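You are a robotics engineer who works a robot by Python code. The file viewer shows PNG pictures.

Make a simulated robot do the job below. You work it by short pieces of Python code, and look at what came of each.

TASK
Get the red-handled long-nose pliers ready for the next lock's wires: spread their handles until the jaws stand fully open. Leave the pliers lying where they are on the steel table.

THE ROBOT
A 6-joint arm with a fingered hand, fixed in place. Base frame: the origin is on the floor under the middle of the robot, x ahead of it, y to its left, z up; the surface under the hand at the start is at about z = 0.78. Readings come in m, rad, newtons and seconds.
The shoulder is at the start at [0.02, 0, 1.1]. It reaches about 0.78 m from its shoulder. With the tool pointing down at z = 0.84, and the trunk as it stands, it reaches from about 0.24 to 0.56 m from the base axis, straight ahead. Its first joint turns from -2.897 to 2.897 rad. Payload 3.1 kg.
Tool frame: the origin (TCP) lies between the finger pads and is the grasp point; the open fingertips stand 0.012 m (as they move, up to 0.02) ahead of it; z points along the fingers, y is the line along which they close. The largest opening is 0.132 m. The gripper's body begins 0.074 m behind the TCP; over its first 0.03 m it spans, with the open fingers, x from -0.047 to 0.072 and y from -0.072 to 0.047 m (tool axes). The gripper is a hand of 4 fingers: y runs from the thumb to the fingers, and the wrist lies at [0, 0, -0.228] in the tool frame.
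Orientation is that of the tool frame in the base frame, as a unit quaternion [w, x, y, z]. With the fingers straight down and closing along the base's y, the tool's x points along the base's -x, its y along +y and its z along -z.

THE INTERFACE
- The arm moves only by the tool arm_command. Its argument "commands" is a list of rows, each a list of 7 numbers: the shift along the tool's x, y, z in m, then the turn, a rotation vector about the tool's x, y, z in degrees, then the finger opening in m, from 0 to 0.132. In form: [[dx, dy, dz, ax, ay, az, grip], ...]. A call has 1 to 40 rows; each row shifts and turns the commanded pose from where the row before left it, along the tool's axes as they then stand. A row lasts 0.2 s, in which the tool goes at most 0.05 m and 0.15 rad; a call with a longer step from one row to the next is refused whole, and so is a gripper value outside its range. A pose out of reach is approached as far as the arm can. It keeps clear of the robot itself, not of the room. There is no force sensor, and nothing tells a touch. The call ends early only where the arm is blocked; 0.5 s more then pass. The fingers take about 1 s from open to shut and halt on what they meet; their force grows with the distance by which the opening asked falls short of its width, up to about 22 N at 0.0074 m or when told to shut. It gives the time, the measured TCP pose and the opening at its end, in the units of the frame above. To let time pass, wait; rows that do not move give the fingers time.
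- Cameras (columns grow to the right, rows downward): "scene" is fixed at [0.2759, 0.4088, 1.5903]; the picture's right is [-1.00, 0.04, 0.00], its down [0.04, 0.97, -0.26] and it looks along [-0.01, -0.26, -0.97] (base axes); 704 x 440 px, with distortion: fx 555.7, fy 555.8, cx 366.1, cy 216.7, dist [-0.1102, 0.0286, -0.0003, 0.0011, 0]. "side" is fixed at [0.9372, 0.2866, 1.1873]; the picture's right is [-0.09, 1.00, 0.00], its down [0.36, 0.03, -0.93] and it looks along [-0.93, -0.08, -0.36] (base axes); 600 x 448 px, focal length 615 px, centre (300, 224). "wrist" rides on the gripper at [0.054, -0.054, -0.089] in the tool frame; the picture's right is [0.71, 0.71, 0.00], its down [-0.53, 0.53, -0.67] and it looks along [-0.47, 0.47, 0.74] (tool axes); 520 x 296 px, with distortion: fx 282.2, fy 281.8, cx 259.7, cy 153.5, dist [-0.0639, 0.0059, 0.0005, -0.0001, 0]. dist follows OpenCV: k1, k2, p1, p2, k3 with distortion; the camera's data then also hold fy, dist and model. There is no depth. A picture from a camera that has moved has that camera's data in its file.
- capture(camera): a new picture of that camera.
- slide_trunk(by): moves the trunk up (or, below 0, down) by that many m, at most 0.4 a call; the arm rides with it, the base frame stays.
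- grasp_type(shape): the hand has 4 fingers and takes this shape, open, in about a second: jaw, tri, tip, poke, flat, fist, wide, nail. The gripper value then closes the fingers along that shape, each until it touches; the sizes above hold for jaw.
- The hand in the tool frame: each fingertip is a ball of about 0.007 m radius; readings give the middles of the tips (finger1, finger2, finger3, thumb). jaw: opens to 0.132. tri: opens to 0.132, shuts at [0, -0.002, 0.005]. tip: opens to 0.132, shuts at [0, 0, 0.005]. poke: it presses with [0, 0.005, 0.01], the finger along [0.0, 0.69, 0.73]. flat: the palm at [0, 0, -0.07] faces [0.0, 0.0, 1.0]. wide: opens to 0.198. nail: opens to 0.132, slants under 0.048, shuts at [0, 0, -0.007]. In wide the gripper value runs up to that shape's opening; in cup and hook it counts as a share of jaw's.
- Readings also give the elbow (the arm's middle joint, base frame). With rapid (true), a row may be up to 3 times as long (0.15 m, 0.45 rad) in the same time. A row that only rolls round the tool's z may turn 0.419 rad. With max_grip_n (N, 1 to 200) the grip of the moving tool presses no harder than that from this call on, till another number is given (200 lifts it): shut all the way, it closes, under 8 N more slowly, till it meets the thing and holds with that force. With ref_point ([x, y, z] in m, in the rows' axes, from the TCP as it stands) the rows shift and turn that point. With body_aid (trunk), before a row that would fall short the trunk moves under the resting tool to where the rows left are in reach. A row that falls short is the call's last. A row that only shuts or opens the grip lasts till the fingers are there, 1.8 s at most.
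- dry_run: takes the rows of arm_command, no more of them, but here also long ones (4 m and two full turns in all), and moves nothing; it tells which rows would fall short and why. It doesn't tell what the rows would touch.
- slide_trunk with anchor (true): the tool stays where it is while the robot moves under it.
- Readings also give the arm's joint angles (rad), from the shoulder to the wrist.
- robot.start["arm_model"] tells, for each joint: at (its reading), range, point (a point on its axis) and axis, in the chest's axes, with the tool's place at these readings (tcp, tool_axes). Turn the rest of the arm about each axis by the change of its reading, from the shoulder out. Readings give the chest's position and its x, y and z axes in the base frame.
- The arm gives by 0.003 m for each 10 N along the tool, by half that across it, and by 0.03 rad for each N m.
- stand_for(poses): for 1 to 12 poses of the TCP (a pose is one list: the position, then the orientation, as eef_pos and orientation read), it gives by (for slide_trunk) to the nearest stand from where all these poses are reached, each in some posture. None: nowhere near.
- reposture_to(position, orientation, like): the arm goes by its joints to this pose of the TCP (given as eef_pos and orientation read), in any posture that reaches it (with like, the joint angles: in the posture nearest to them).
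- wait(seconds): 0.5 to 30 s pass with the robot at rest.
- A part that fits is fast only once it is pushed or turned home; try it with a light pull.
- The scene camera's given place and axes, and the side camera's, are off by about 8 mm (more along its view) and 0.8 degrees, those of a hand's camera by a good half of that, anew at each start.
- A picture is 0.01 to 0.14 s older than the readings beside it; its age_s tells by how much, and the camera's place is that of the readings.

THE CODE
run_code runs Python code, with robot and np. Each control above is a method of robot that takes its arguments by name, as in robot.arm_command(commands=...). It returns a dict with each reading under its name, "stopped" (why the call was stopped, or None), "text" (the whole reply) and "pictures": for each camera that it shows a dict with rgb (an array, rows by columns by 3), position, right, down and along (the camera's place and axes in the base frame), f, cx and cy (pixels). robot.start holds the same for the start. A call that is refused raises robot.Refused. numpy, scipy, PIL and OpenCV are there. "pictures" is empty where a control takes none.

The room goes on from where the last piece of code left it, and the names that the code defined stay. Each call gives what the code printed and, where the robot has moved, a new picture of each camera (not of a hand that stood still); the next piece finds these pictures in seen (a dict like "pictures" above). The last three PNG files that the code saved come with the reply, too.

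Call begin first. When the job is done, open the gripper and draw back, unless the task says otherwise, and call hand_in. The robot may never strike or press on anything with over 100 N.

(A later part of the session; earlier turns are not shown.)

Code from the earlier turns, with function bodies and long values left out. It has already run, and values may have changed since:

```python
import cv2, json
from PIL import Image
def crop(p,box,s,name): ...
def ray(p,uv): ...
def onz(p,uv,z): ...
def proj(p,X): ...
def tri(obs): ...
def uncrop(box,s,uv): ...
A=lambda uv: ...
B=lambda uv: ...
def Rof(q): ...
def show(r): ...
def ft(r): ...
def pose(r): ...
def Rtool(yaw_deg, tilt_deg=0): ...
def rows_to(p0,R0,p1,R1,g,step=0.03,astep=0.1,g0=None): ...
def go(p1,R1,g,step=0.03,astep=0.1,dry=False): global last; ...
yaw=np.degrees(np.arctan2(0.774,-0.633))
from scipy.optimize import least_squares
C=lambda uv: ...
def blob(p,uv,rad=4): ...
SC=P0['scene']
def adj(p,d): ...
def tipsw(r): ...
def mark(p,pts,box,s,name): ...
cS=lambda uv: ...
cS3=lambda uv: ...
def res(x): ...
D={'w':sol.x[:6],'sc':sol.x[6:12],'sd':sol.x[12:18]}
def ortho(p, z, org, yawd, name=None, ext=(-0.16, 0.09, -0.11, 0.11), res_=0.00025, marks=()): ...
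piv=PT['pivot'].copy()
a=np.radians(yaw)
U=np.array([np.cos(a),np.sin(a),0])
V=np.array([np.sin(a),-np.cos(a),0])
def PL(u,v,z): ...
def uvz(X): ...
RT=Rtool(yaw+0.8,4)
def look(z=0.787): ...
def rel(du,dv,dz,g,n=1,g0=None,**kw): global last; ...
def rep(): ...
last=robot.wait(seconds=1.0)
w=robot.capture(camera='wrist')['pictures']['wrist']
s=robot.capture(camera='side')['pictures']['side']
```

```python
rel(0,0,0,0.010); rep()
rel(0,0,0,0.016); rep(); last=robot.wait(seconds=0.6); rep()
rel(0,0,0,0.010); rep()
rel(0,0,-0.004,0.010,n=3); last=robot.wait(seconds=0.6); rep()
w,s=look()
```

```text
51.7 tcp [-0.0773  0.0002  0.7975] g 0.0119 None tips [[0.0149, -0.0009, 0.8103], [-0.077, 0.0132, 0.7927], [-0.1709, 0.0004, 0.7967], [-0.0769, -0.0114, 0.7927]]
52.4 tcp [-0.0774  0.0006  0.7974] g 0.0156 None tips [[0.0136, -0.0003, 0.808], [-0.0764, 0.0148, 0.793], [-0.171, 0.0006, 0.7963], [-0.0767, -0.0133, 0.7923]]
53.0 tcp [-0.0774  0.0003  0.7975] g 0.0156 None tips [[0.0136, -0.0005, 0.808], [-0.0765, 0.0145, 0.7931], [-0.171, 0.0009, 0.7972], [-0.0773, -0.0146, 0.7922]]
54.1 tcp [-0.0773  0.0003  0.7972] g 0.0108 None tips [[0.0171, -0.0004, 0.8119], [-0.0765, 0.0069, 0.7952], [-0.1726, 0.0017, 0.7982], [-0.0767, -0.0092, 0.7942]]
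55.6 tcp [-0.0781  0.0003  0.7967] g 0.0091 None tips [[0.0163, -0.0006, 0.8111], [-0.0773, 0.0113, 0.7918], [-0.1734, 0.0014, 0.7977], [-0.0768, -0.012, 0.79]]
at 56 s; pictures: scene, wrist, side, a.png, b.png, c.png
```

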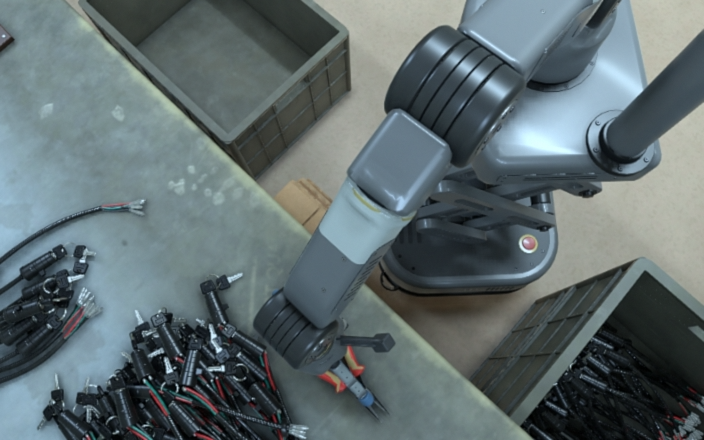

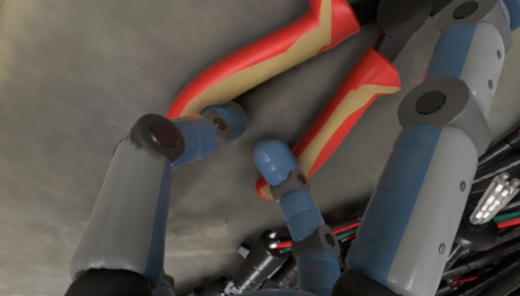

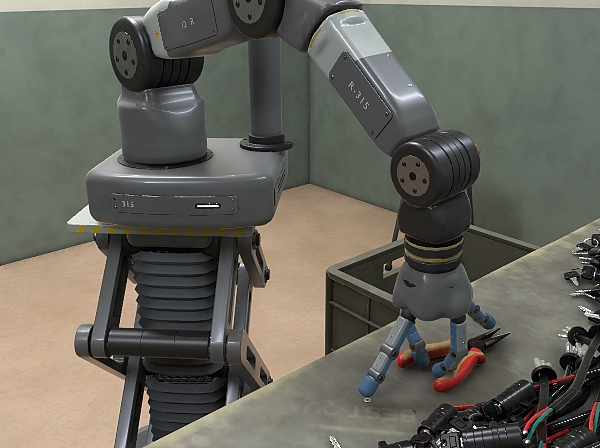

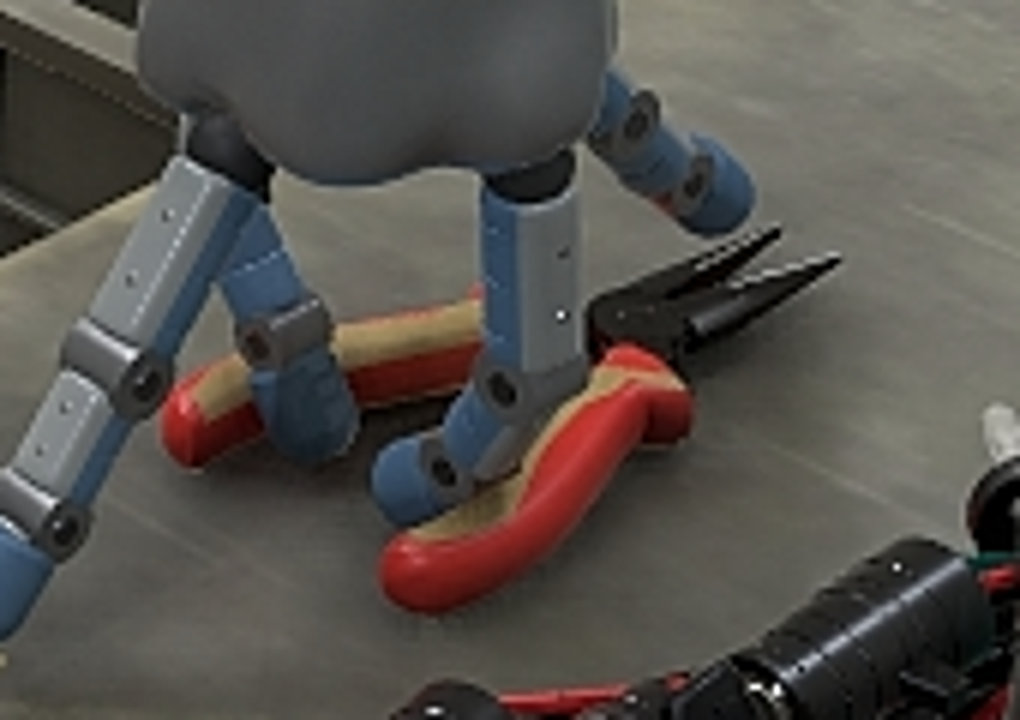

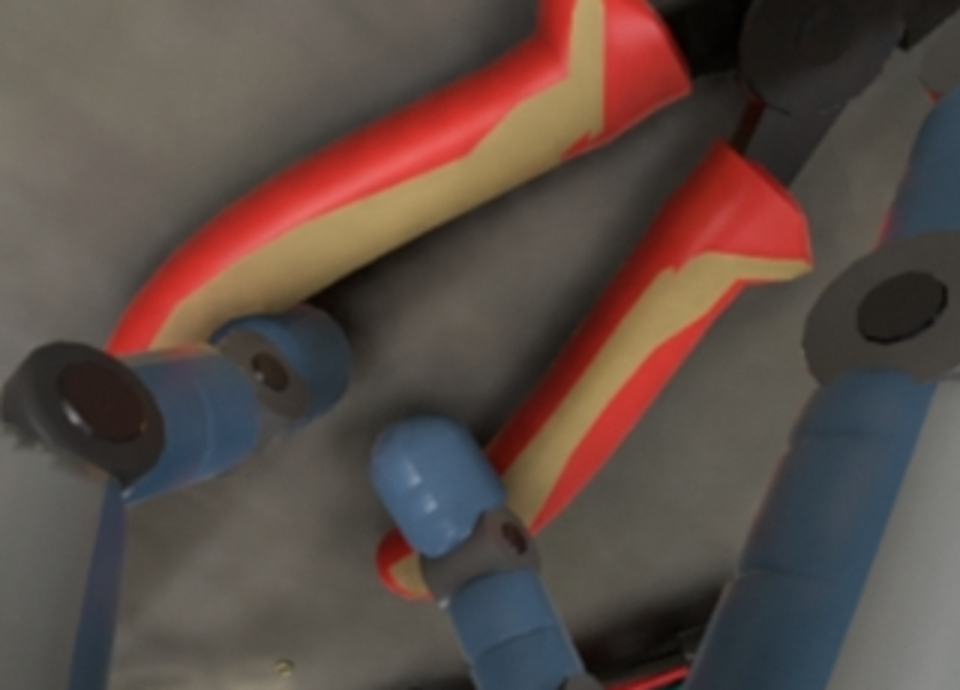

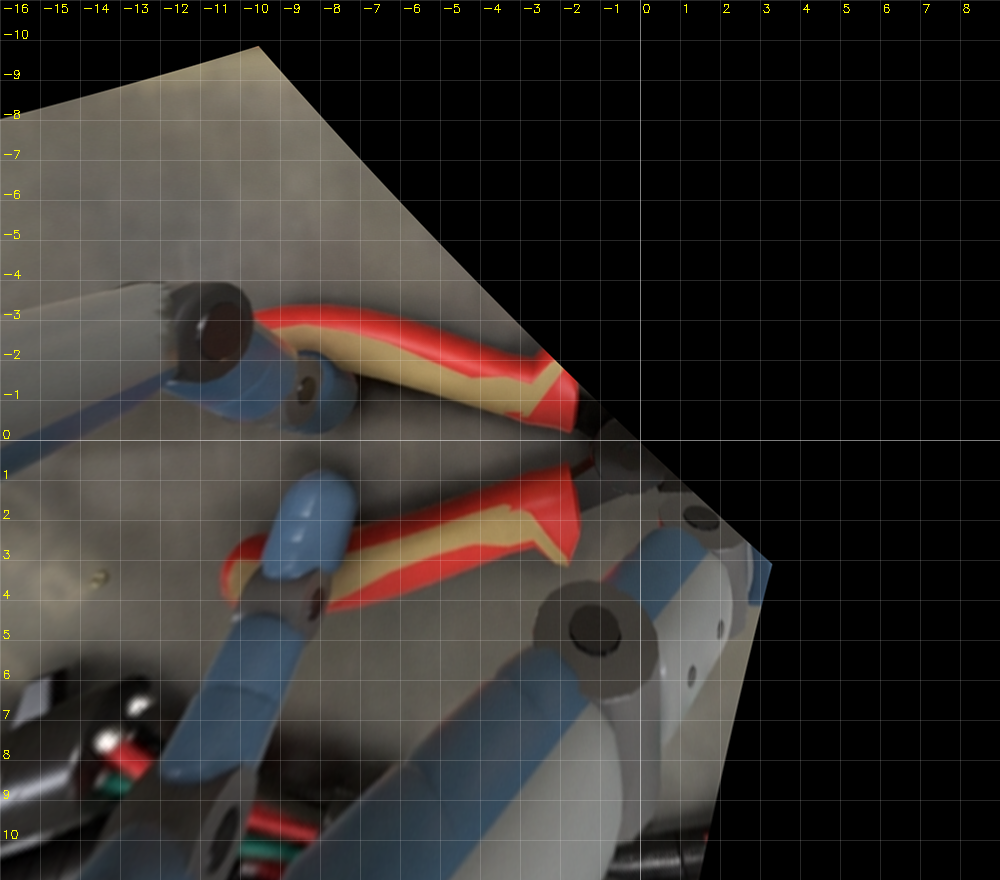

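```python
def uarc(g): return -np.sqrt(0.0806**2-(g/2+0.014)**2)
gprev=0.016
rel(0,0,-0.001,0.016); rep()
for g in [0.022,0.028,0.034,0.040,0.046]:
    rel(uarc(g)-uarc(gprev),0,0,g); gprev=g; last=robot.wait(seconds=0.5); rep()
w,s=look()
```

```text
56.4 tcp [-0.0782  0.0008  0.7944] g 0.0175 None tips [[0.0162, -0.0001, 0.809], [-0.0779, 0.015, 0.7904], [-0.1735, 0.0019, 0.7952], [-0.0779, -0.0143, 0.7882]]
57.6 tcp [-0.0779  0.0004  0.7951] g 0.0217 None tips [[0.0165, -0.0001, 0.8096], [-0.0772, 0.0206, 0.7893], [-0.1732, 0.0012, 0.796], [-0.0781, -0.0178, 0.7895]]
58.7 tcp [-0.0756  0.0015  0.7949] g 0.0278 None tips [[0.0188, 0.0009, 0.8094], [-0.0756, 0.0244, 0.7891], [-0.1709, 0.0022, 0.7958], [-0.0755, -0.0189, 0.7885]]
59.9 tcp [-0.0768 -0.0007  0.7934] g 0.035 None tips [[0.0176, -0.0013, 0.8079], [-0.0755, 0.0237, 0.7892], [-0.1721, 0.0, 0.7943], [-0.0764, -0.025, 0.7879]]
60.9 tcp [-0.0757 -0.0011  0.7929] g 0.0367 None tips [[0.0158, -0.0017, 0.805], [-0.075, 0.0169, 0.7912], [-0.1687, -0.0005, 0.7924], [-0.0758, -0.0203, 0.7895]]
62.1 tcp [-0.0726 -0.0009  0.7939] g 0.0447 None tips [[0.0208, -0.0013, 0.8079], [-0.0713, 0.0262, 0.7893], [-0.1639, -0.0014, 0.7934], [-0.0728, -0.029, 0.7886]]
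at 62 s; pictures: scene, wrist, side, a.png, b.png, c.png
```

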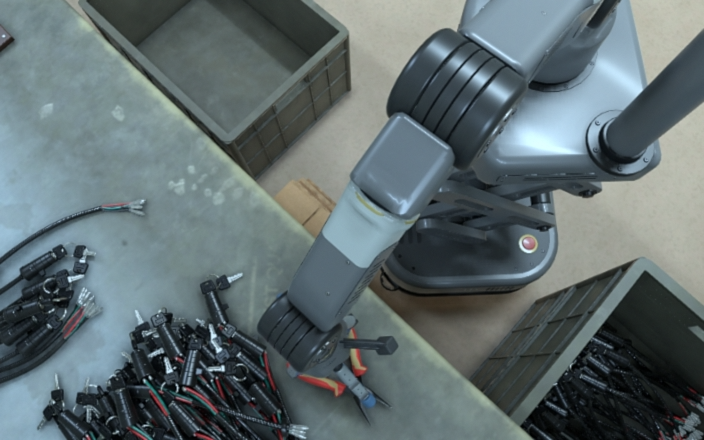

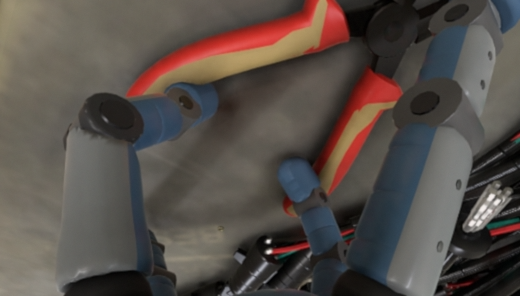

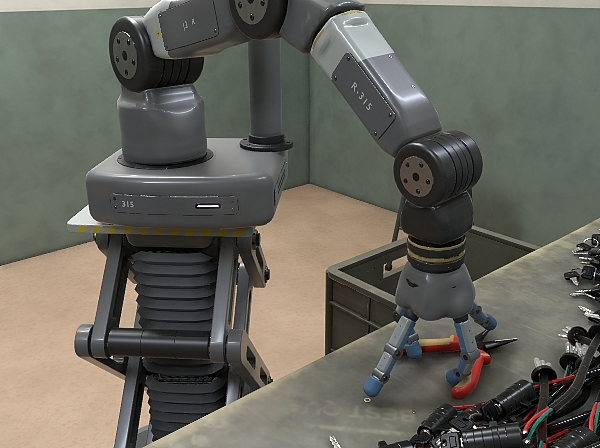

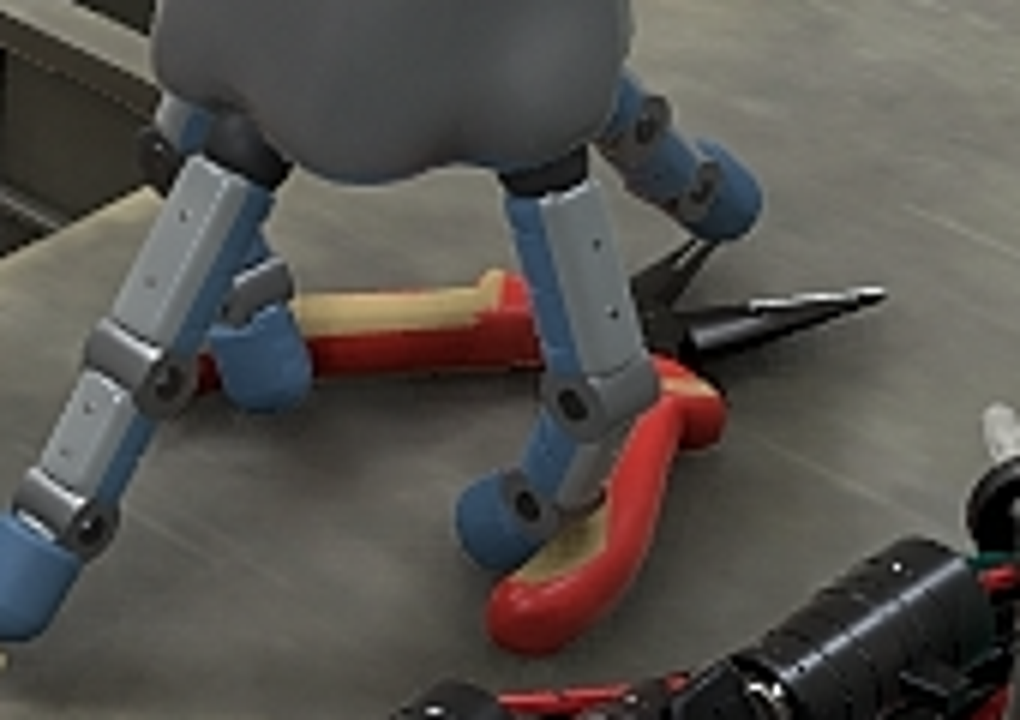

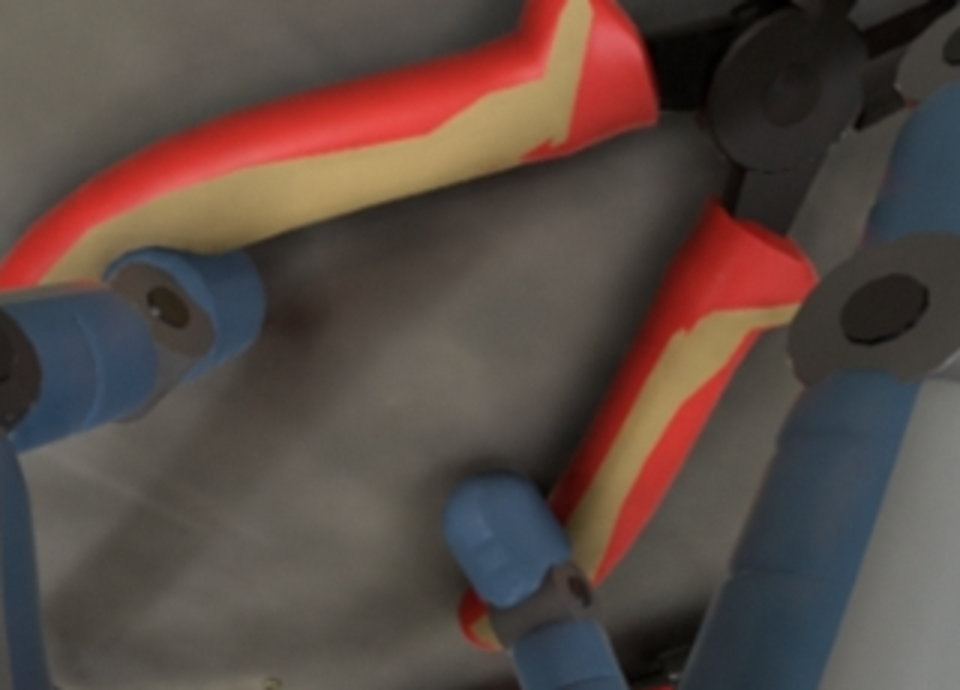

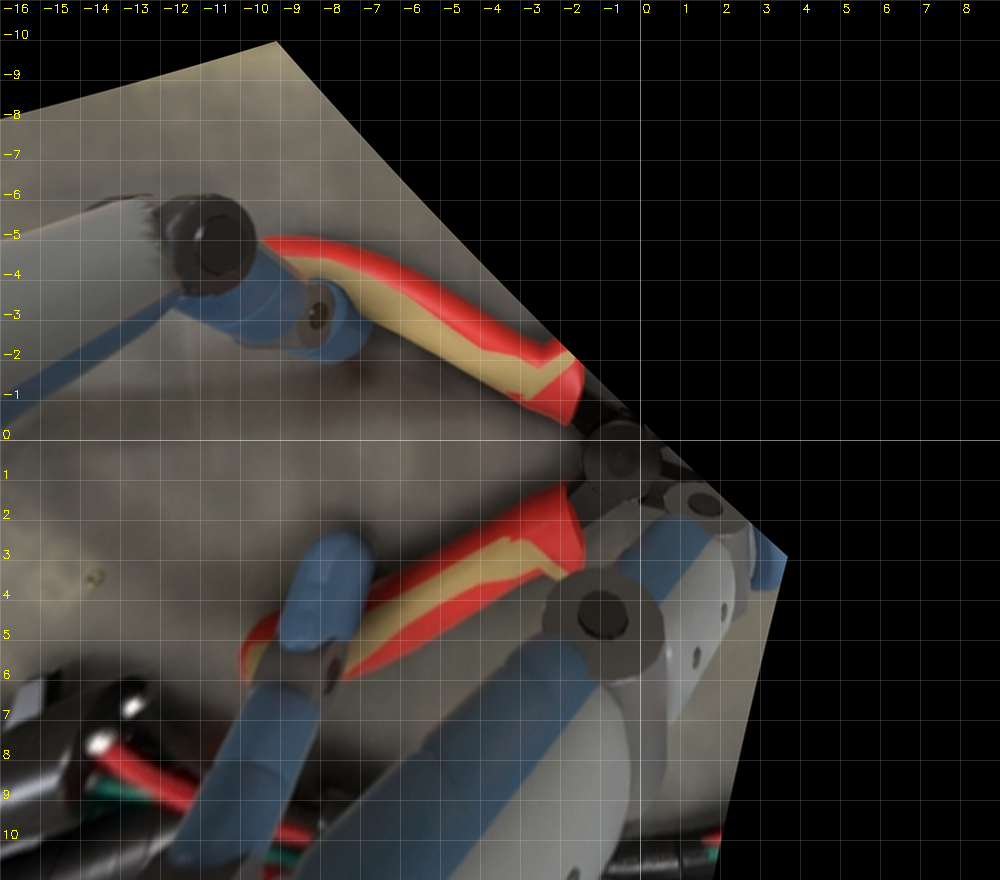

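```python
def views(tag=''):
    sc=robot.capture(camera='scene')['pictures']['scene']; w=robot.capture(camera='wrist')['pictures']['wrist']; s=robot.capture(camera='side')['pictures']['side']
    return sc,w,s
def tile(ims,name):
    Image.fromarray(np.concatenate(ims,1)).save(name)
def sccrop(sc):
    return np.array(Image.fromarray(np.asarray(sc['rgb']).astype(np.uint8)).crop((280,310,410,440)).resize((520,520),Image.BICUBIC))
log=[views()]
for g in [0.052,0.058]:
    rel(uarc(g)-uarc(gprev),-0.001,0,g); gprev=g; last=robot.wait(seconds=0.6); rep(); log.append(views())
tile([sccrop(l[0]) for l in log],'b.png')
crop(log[-1][2],(370,290,540,410),6,'a.png'); ortho(adj(log[-1][1],D['w']),0.787,piv,yaw,'c.png');
```

```text
63.4 tcp [-0.0712 -0.0003  0.7954] g 0.0481 None tips [[0.0216, -0.0008, 0.8096], [-0.0709, 0.0276, 0.7922], [-0.1625, -0.0008, 0.795], [-0.0715, -0.0294, 0.7912]]
64.7 tcp [-0.0698 -0.0022  0.7963] g 0.055 None tips [[0.0243, -0.0035, 0.8116], [-0.0696, 0.0294, 0.7923], [-0.1611, -0.0027, 0.7959], [-0.0691, -0.0353, 0.7926]]
at 65 s; pictures: scene, wrist, side, b.png, a.png, c.png
```

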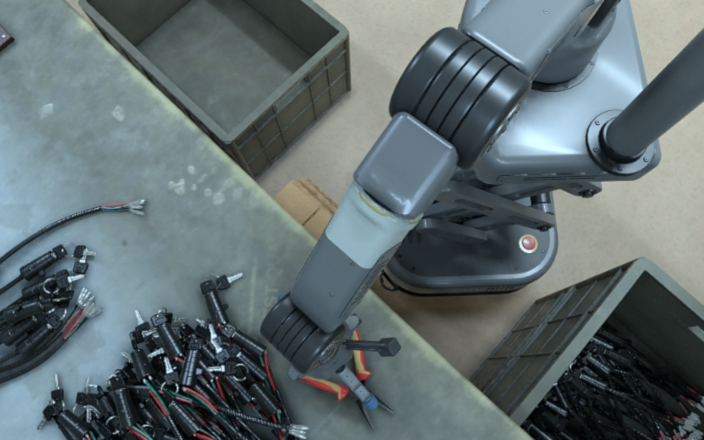

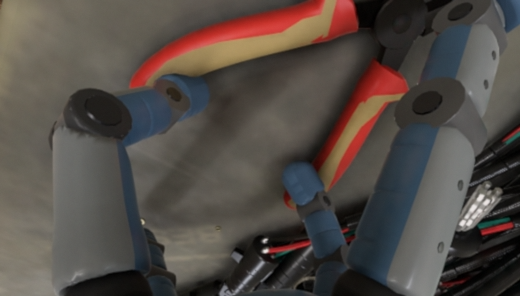

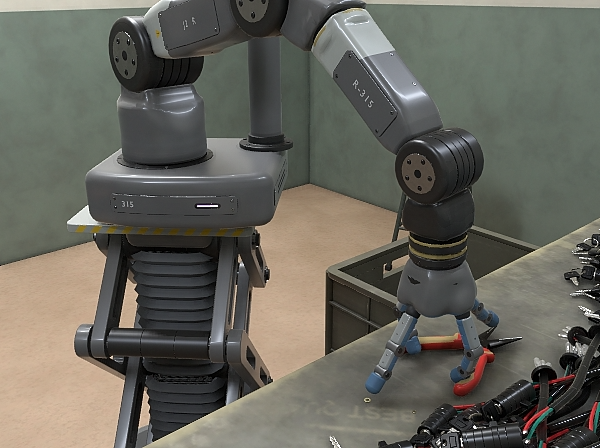

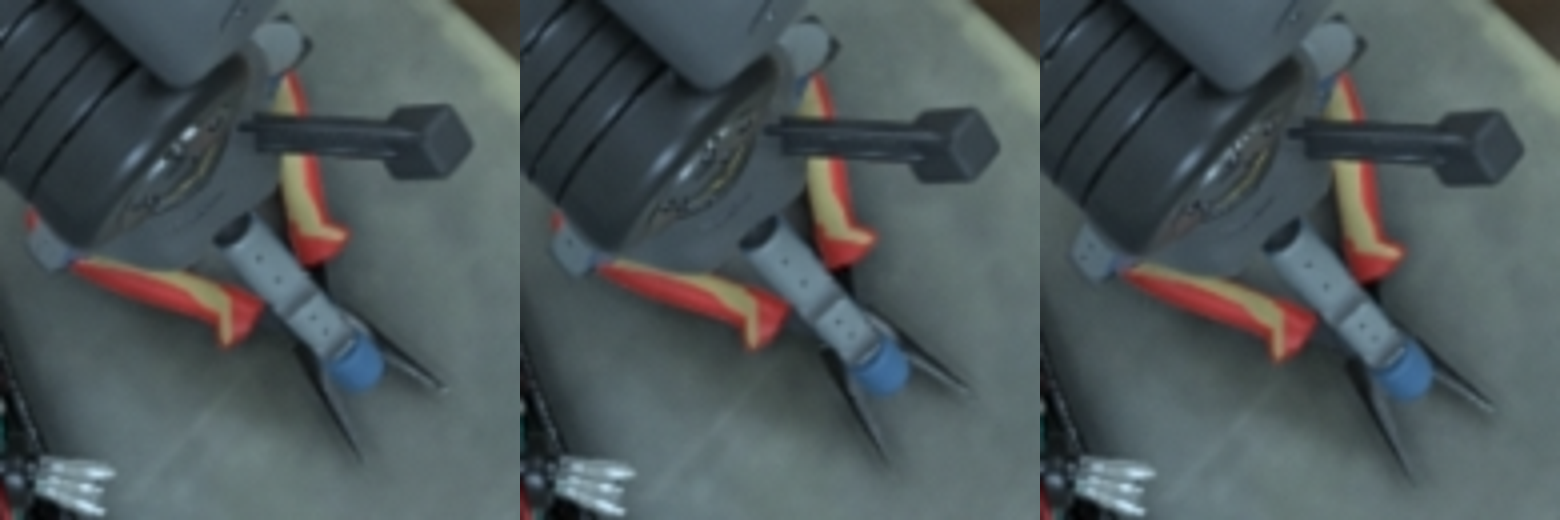

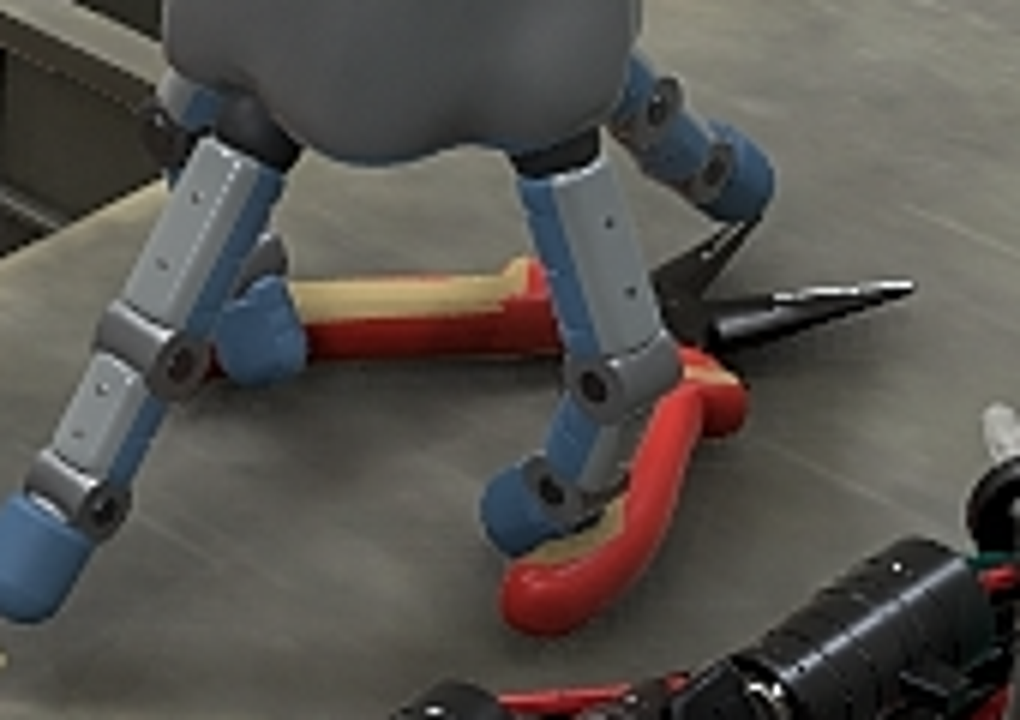

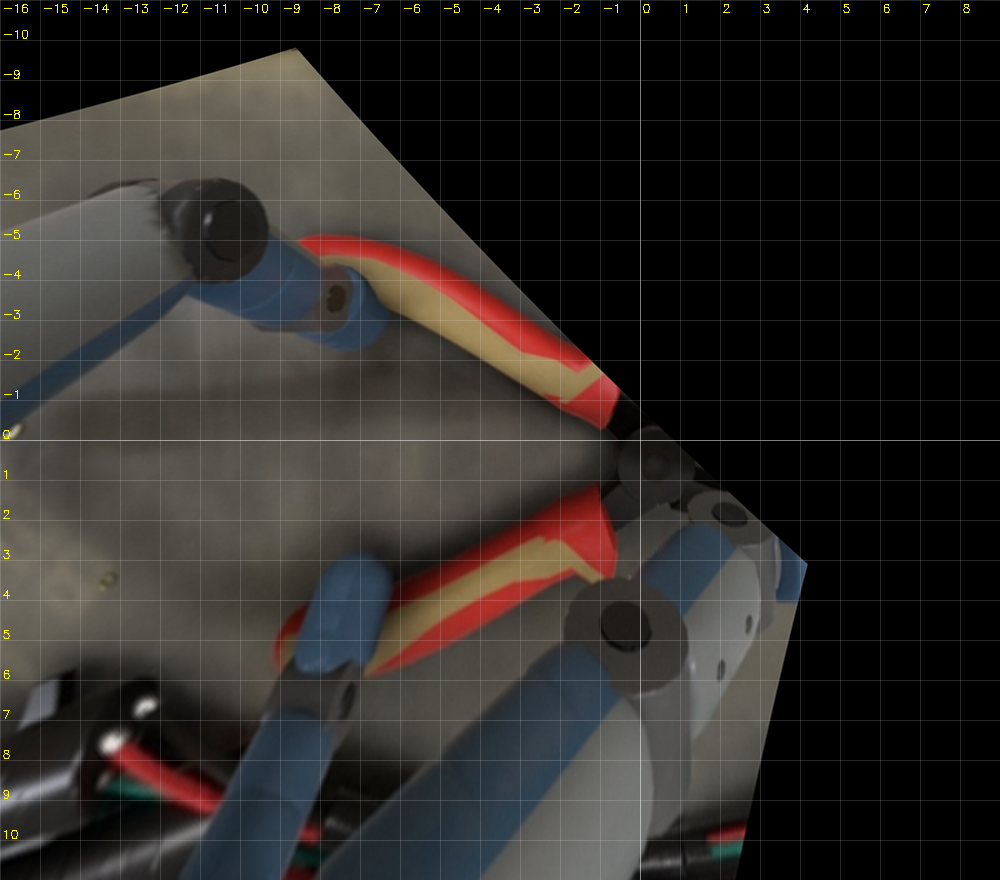

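```python
rel(0,0,0.008,0.058,n=4); last=robot.wait(seconds=0.5); rep(); log.append(views())
rel(0,0,0.03,0.058,n=4); last=robot.wait(seconds=0.5); rep(); log.append(views())
go(PL(-0.015,-0.012,0.86),Rtool(yaw),0.058,step=0.02)
last=robot.arm_command(commands=[[0,0,0,0,0,0,0.12]]); last=robot.wait(seconds=0.8); rep(); log.append(views())
tile([sccrop(l[0]) for l in log[2:5]],'b.png')
crop(log[-1][2],(370,290,540,410),6,'a.png'); ortho(adj(log[-1][1],D['w']),0.787,piv,yaw,'c.png');
```

```text
66.3 tcp [-0.0686 -0.0027  0.8016] g 0.0589 None tips [[0.0255, -0.004, 0.8166], [-0.0681, 0.0324, 0.7973], [-0.1617, -0.002, 0.8019], [-0.0686, -0.0376, 0.7968]]
68.2 tcp [-0.0699 -0.0046  0.8307] g 0.0584 None tips [[0.0205, -0.0059, 0.8422], [-0.0691, 0.0319, 0.8261], [-0.1664, -0.0042, 0.8328], [-0.0695, -0.0403, 0.8255]]
{'time_s': 69.5, 'eef_pos': [0.2846, 0.4262, 0.8611], 'orientation': [0.002, 0.424, 0.905, -0.001], 'grip_width': 0.0584, 'fingertips': [[0.0903, 0.0007, -0.004], [0.0001, 0.0365, 0.0047], [-0.0961, -0.0004, -0.009], [0.0003, -0.0357, 0.0052]], 'joint angles': [-1.018, 1.044, 0.0, 1.101, -0.007, 0.997, 0.328], 'stopped': None}
71.5 tcp [-0.0127 -0.0103  0.861 ] g 0.1185 None tips [[0.0776, -0.0103, 0.8646], [-0.0126, 0.0554, 0.8561], [-0.1088, -0.0101, 0.8704], [-0.0135, -0.0773, 0.8561]]
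at 72 s; pictures: scene, wrist, side, b.png, a.png, c.png
```

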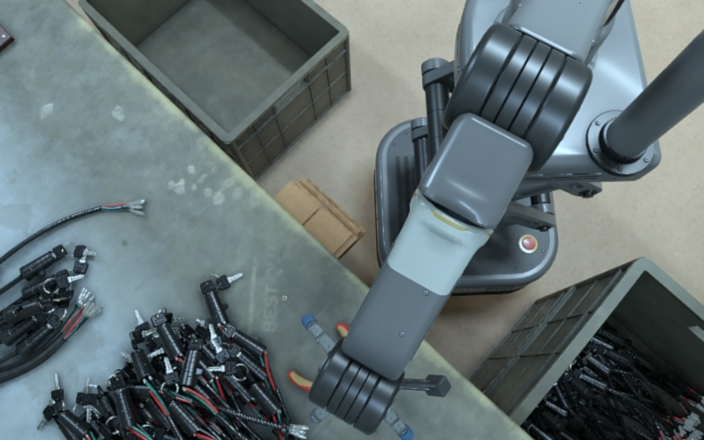

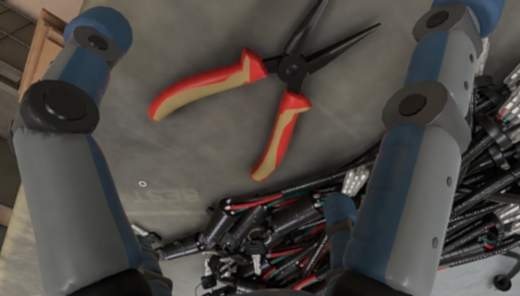

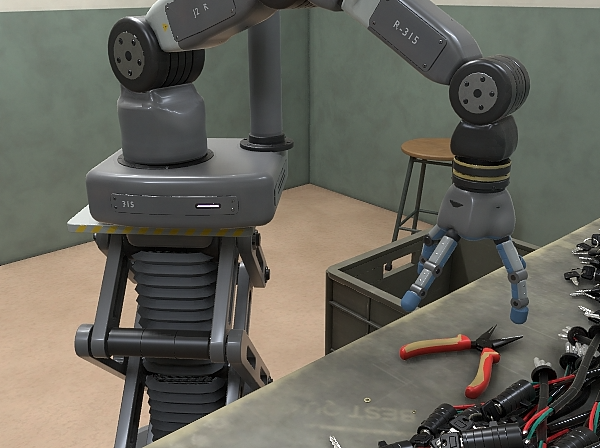

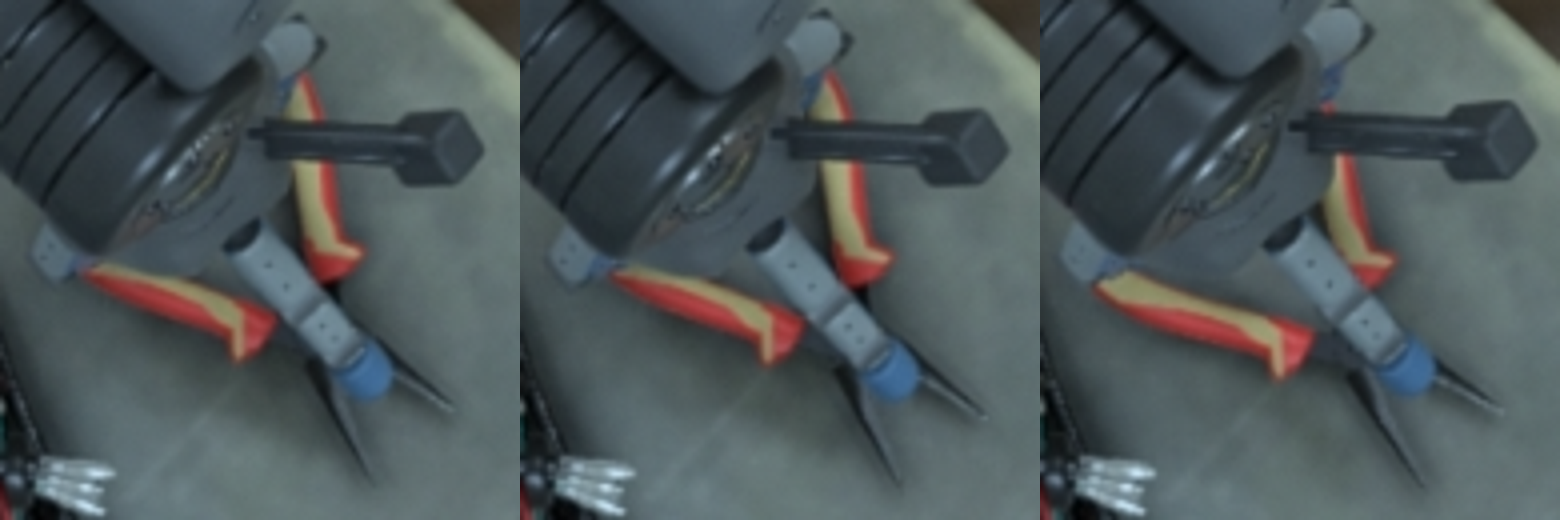

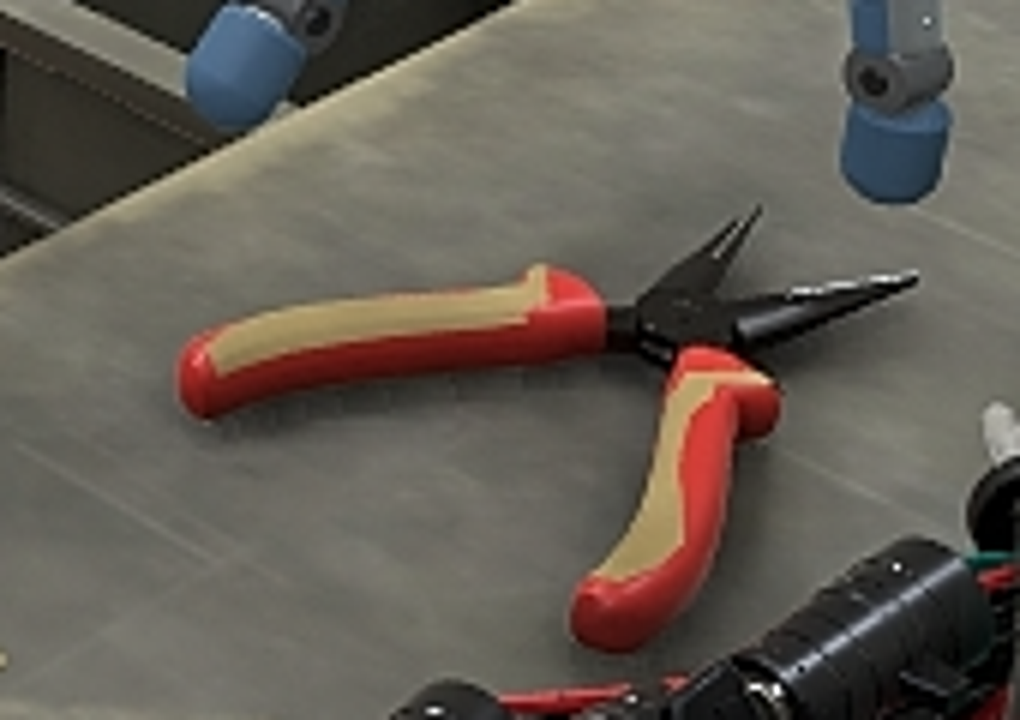

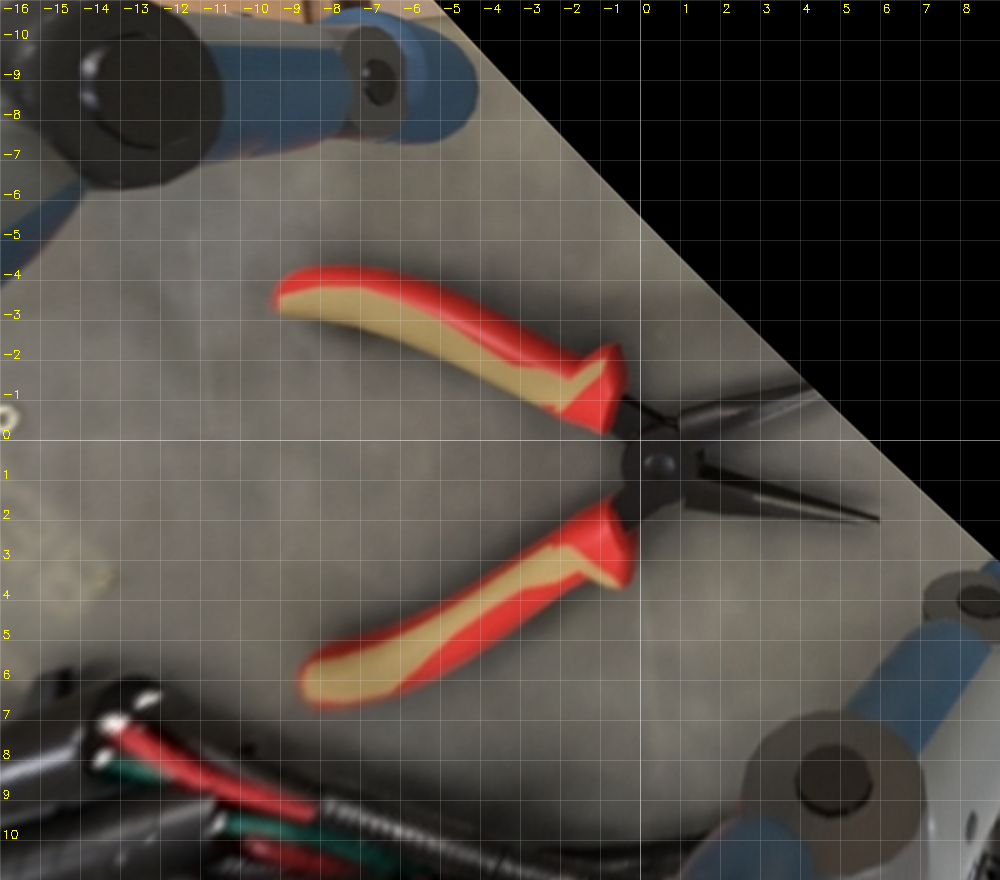

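```python
go(PL(-0.015,-0.012,0.96),Rtool(yaw),0.12,step=0.03)
go([0.44,0.15,1.0],Rtool(yaw),0.12,step=0.035)
last=robot.wait(seconds=1.0)
scF,wF,sF=views()
ext=(-0.13,0.09,-0.08,0.09); rs=0.0005
def O(sc): return cv2.GaussianBlur(ortho(adj(sc,D['sc']),0.787,piv,yaw,None,ext,rs).astype(np.float32),(0,0),0.8)
OF=O(scF)
from scipy.ndimage import map_coordinates
def feat(im):
    return np.stack([(im[...,0]-im[...,2])/im.mean(2).clip(30)*1.0, im.mean(2)/np.median(im.mean(2))],-1)
def capsule(a,b,r):
    us=np.arange(ext[0],ext[1],rs); vs=np.arange(ext[2],ext[3],rs); Uu,Vv=np.meshgrid(us,vs)
    a=np.array(a);b=np.array(b);d=b-a;t=(((Uu-a[0])*d[0]+(Vv-a[1])*d[1])/(d@d)).clip(0,1)
    return np.hypot(Uu-a[0]-t*d[0],Vv-a[1]-t*d[1])<r
pv=np.array([0.005,0.006])
mA=capsule((-0.025,-0.018),(-0.010,-0.014),0.010)|capsule((0.040,0.017),(0.060,0.020),0.006)   # thumb-side handle + its jaw
mB=capsule((-0.045,0.046),(-0.010,0.028),0.010)|capsule((0.040,-0.011),(0.055,-0.016),0.005)
def reg(T,I,m,x0):
    jj,ii=np.nonzero(m); P=np.c_[ext[0]+ii*rs,ext[2]+jj*rs]-pv; fT=feat(T)[jj,ii]; fI=feat(I)
    def f(x):
        c,s=np.cos(x[2]),np.sin(x[2]); Q=P@np.array([[c,s],[-s,c]])+pv+x[:2]
        co=[(Q[:,1]-ext[2])/rs,(Q[:,0]-ext[0])/rs]
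        val=np.stack([map_coordinates(fI[...,k],co,order=1) for k in range(2)],1)
        e=val-fT; return (e-e.mean(0)).ravel()
    best=None
    for s0 in x0:
        s=least_squares(f,s0,x_scale=[0.001,0.001,0.02],loss='soft_l1',f_scale=0.1,diff_step=None)
        if best is None or s.cost<best.cost: best=s
    return best.x,best.cost
starts=[np.array([du,dv,th]) for du in (0,-0.005,-0.009) for dv in (-0.001,) for th in (0.001,0.07)]
for i,l in enumerate(log[:5]):
    I=O(l[0]); xa,ca=reg(OF,I,mA,starts); xb,cb=reg(OF,I,mB,starts)
    print(i,xa,xb,'opening minus final (deg)',round(np.degrees(xa[2]-xb[2]),2),round(ca,1),round(cb,1))
I=O(SC)
xa,ca=reg(OF,I,mA,[np.array([-0.005,-0.006,t]) for t in (-0.2,-0.25,-0.3)]); xb,cb=reg(OF,I,mB,[np.array([-0.005,-0.006,t]) for t in (0.3,0.35,0.4)])
print('start',xa,xb,np.degrees(xa[2]-xb[2]))
ortho(adj(scF,D['sc']),0.787,piv,yaw,'c.png')
crop(sF,(370,290,540,410),6,'a.png')
dif=np.abs(np.asarray(scF['rgb']).astype(float)-np.asarray(SC['rgb']).astype(float)).mean(2)
Image.fromarray((dif*4).clip(0,255).astype(np.uint8)).resize((1408,880)).save('b.png')
```

```text
{'time_s': 72.8, 'eef_pos': [0.2879, 0.4225, 0.9594], 'orientation': [0.002, 0.429, 0.903, -0.001], 'grip_width': 0.1185, 'fingertips': [[0.0903, 0.0007, -0.004], [-0.0003, 0.0657, 0.0049], [-0.0961, -0.0004, -0.009], [-0.0003, -0.067, 0.0049]], 'joint angles': [-1.007, 0.876, 0.0, 1.044, -0.005, 1.22, 0.323], 'stopped': None}
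{'time_s': 75.1, 'eef_pos': [0.4392, 0.1493, 1.0003], 'orientation': [-0.002, 0.429, 0.903, 0.003], 'grip_width': 0.1185, 'fingertips': [[0.0903, 0.0007, -0.004], [-0.0003, 0.0657, 0.0049], [-0.0961, -0.0004, -0.009], [-0.0003, -0.067, 0.0049]], 'joint angles': [-0.337, 0.593, 0.0, 1.398, 0.01, 1.148, -0.354], 'stopped': None}
0 [-0.01   -0.0036  0.0653] [-0.0098 -0.0033  0.0515] opening minus final (deg) 0.79 19.4 54.1
1 [-0.0078 -0.0045  0.0685] [-0.0076 -0.0043  0.0526] opening minus final (deg) 0.91 18.9 54.1
2 [-0.0027 -0.0032  0.0955] [-0.0025 -0.003   0.0834] opening minus final (deg) 0.69 18.6 36.5
3 [ 0.0005 -0.0043  0.1026] [ 0.0008 -0.0043  0.0903] opening minus final (deg) 0.7 21.2 30.4
4 [-0.0004 -0.0003  0.0084] [ 0.0001 -0.0001 -0.0011] opening minus final (deg) 0.54 57.4 7.3
start [-0.0058 -0.0052 -0.2719] [-0.0059 -0.0061  0.3832] -37.53524605922305
at 76 s; pictures: scene, wrist, side, c.png, a.png, b.png
```

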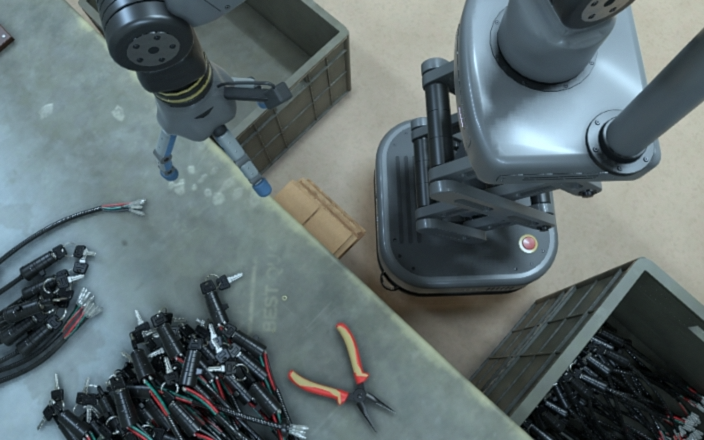

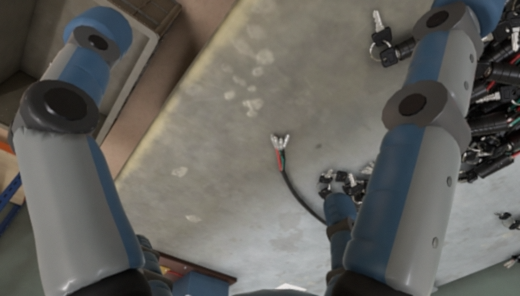

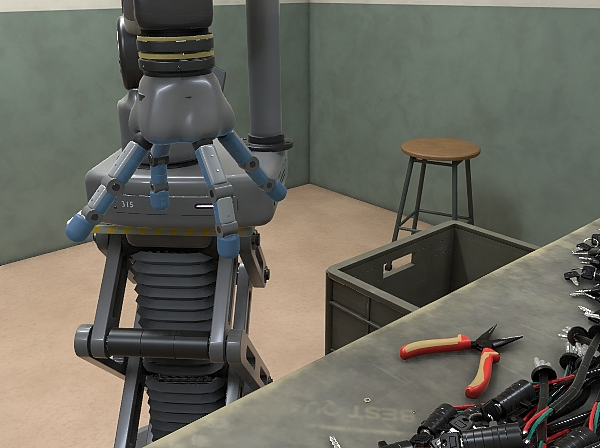

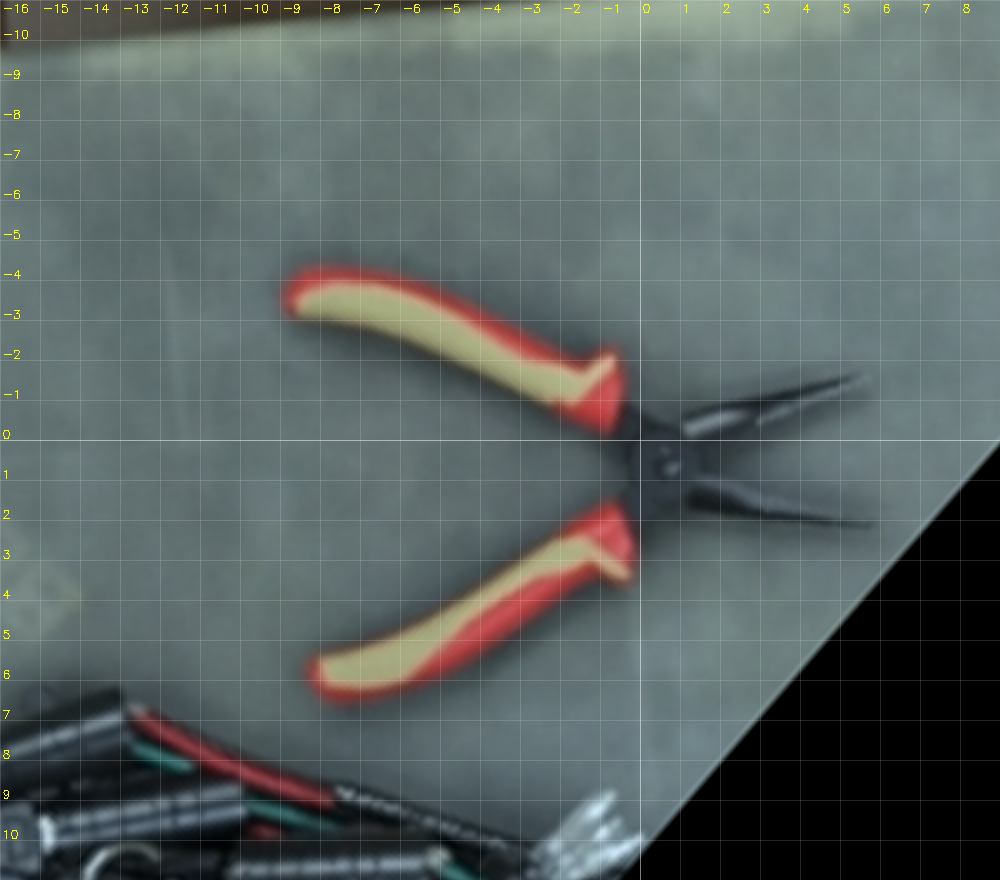

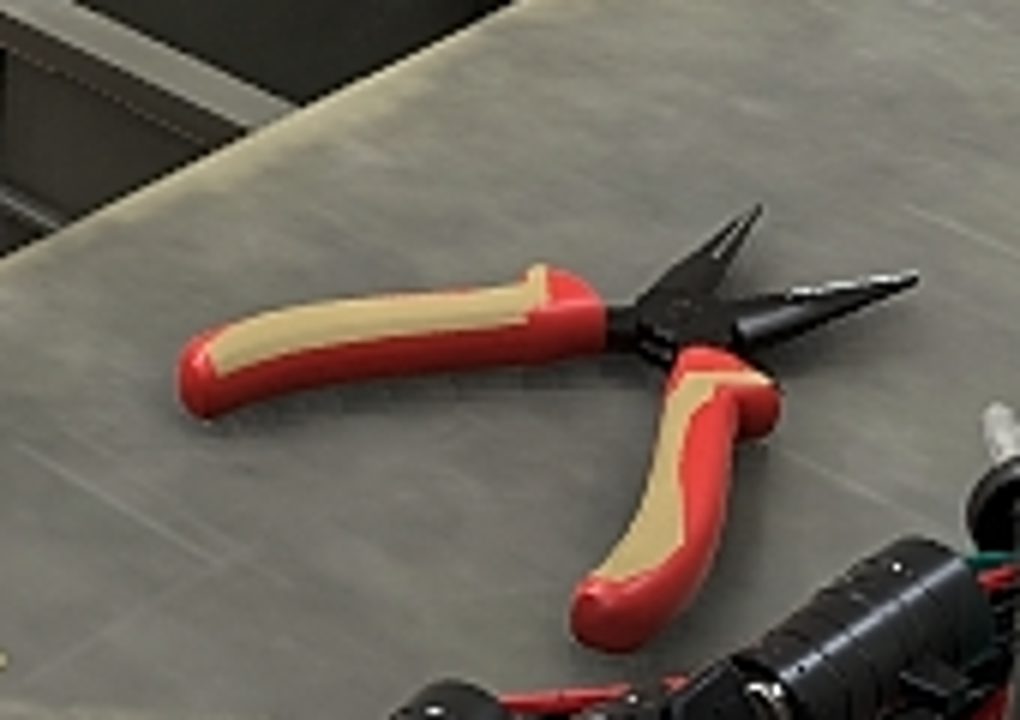

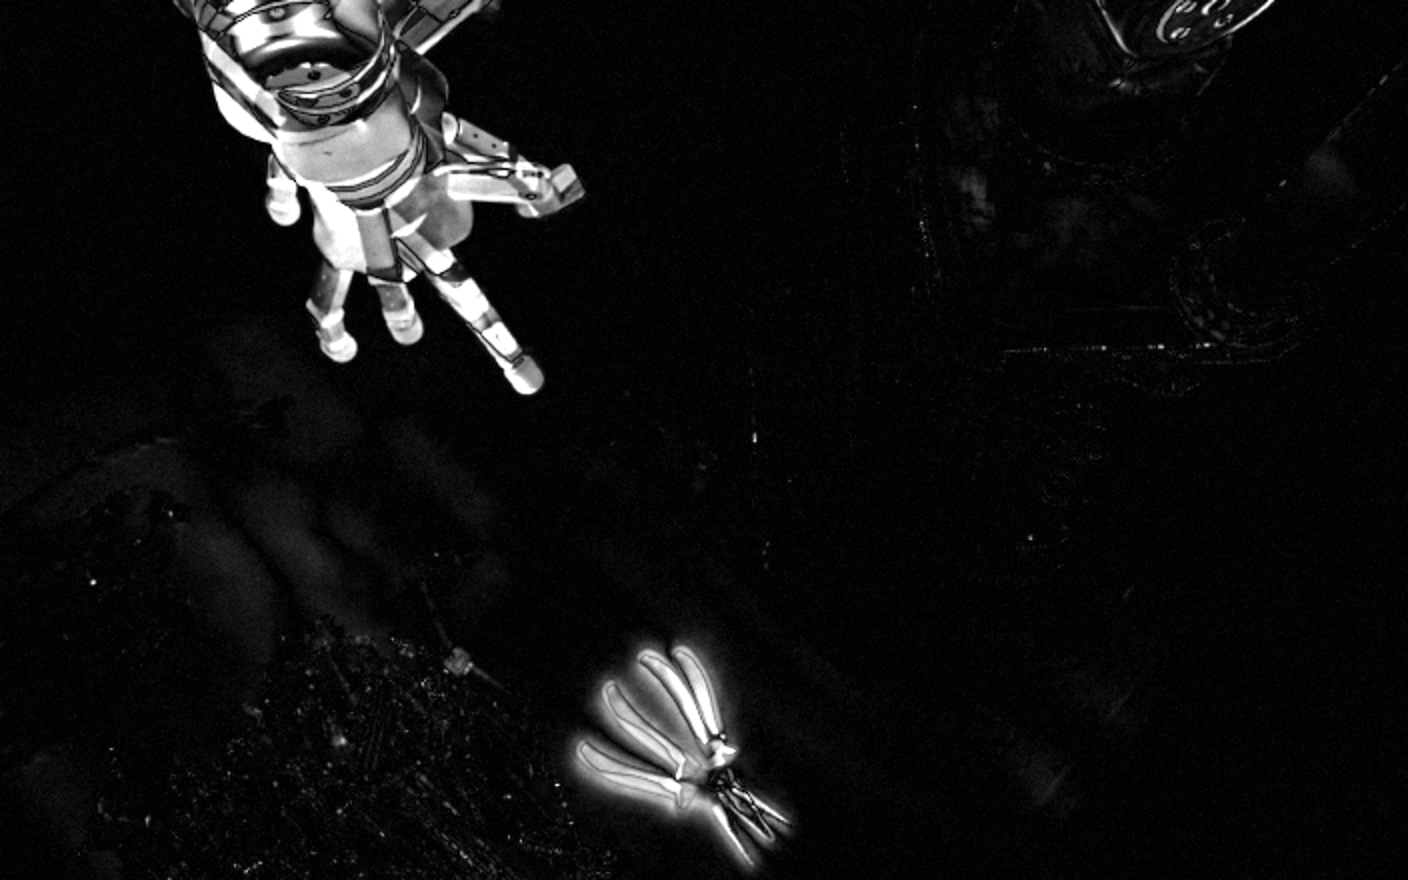

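Request:
hand_in()

```text
Handed in.
```

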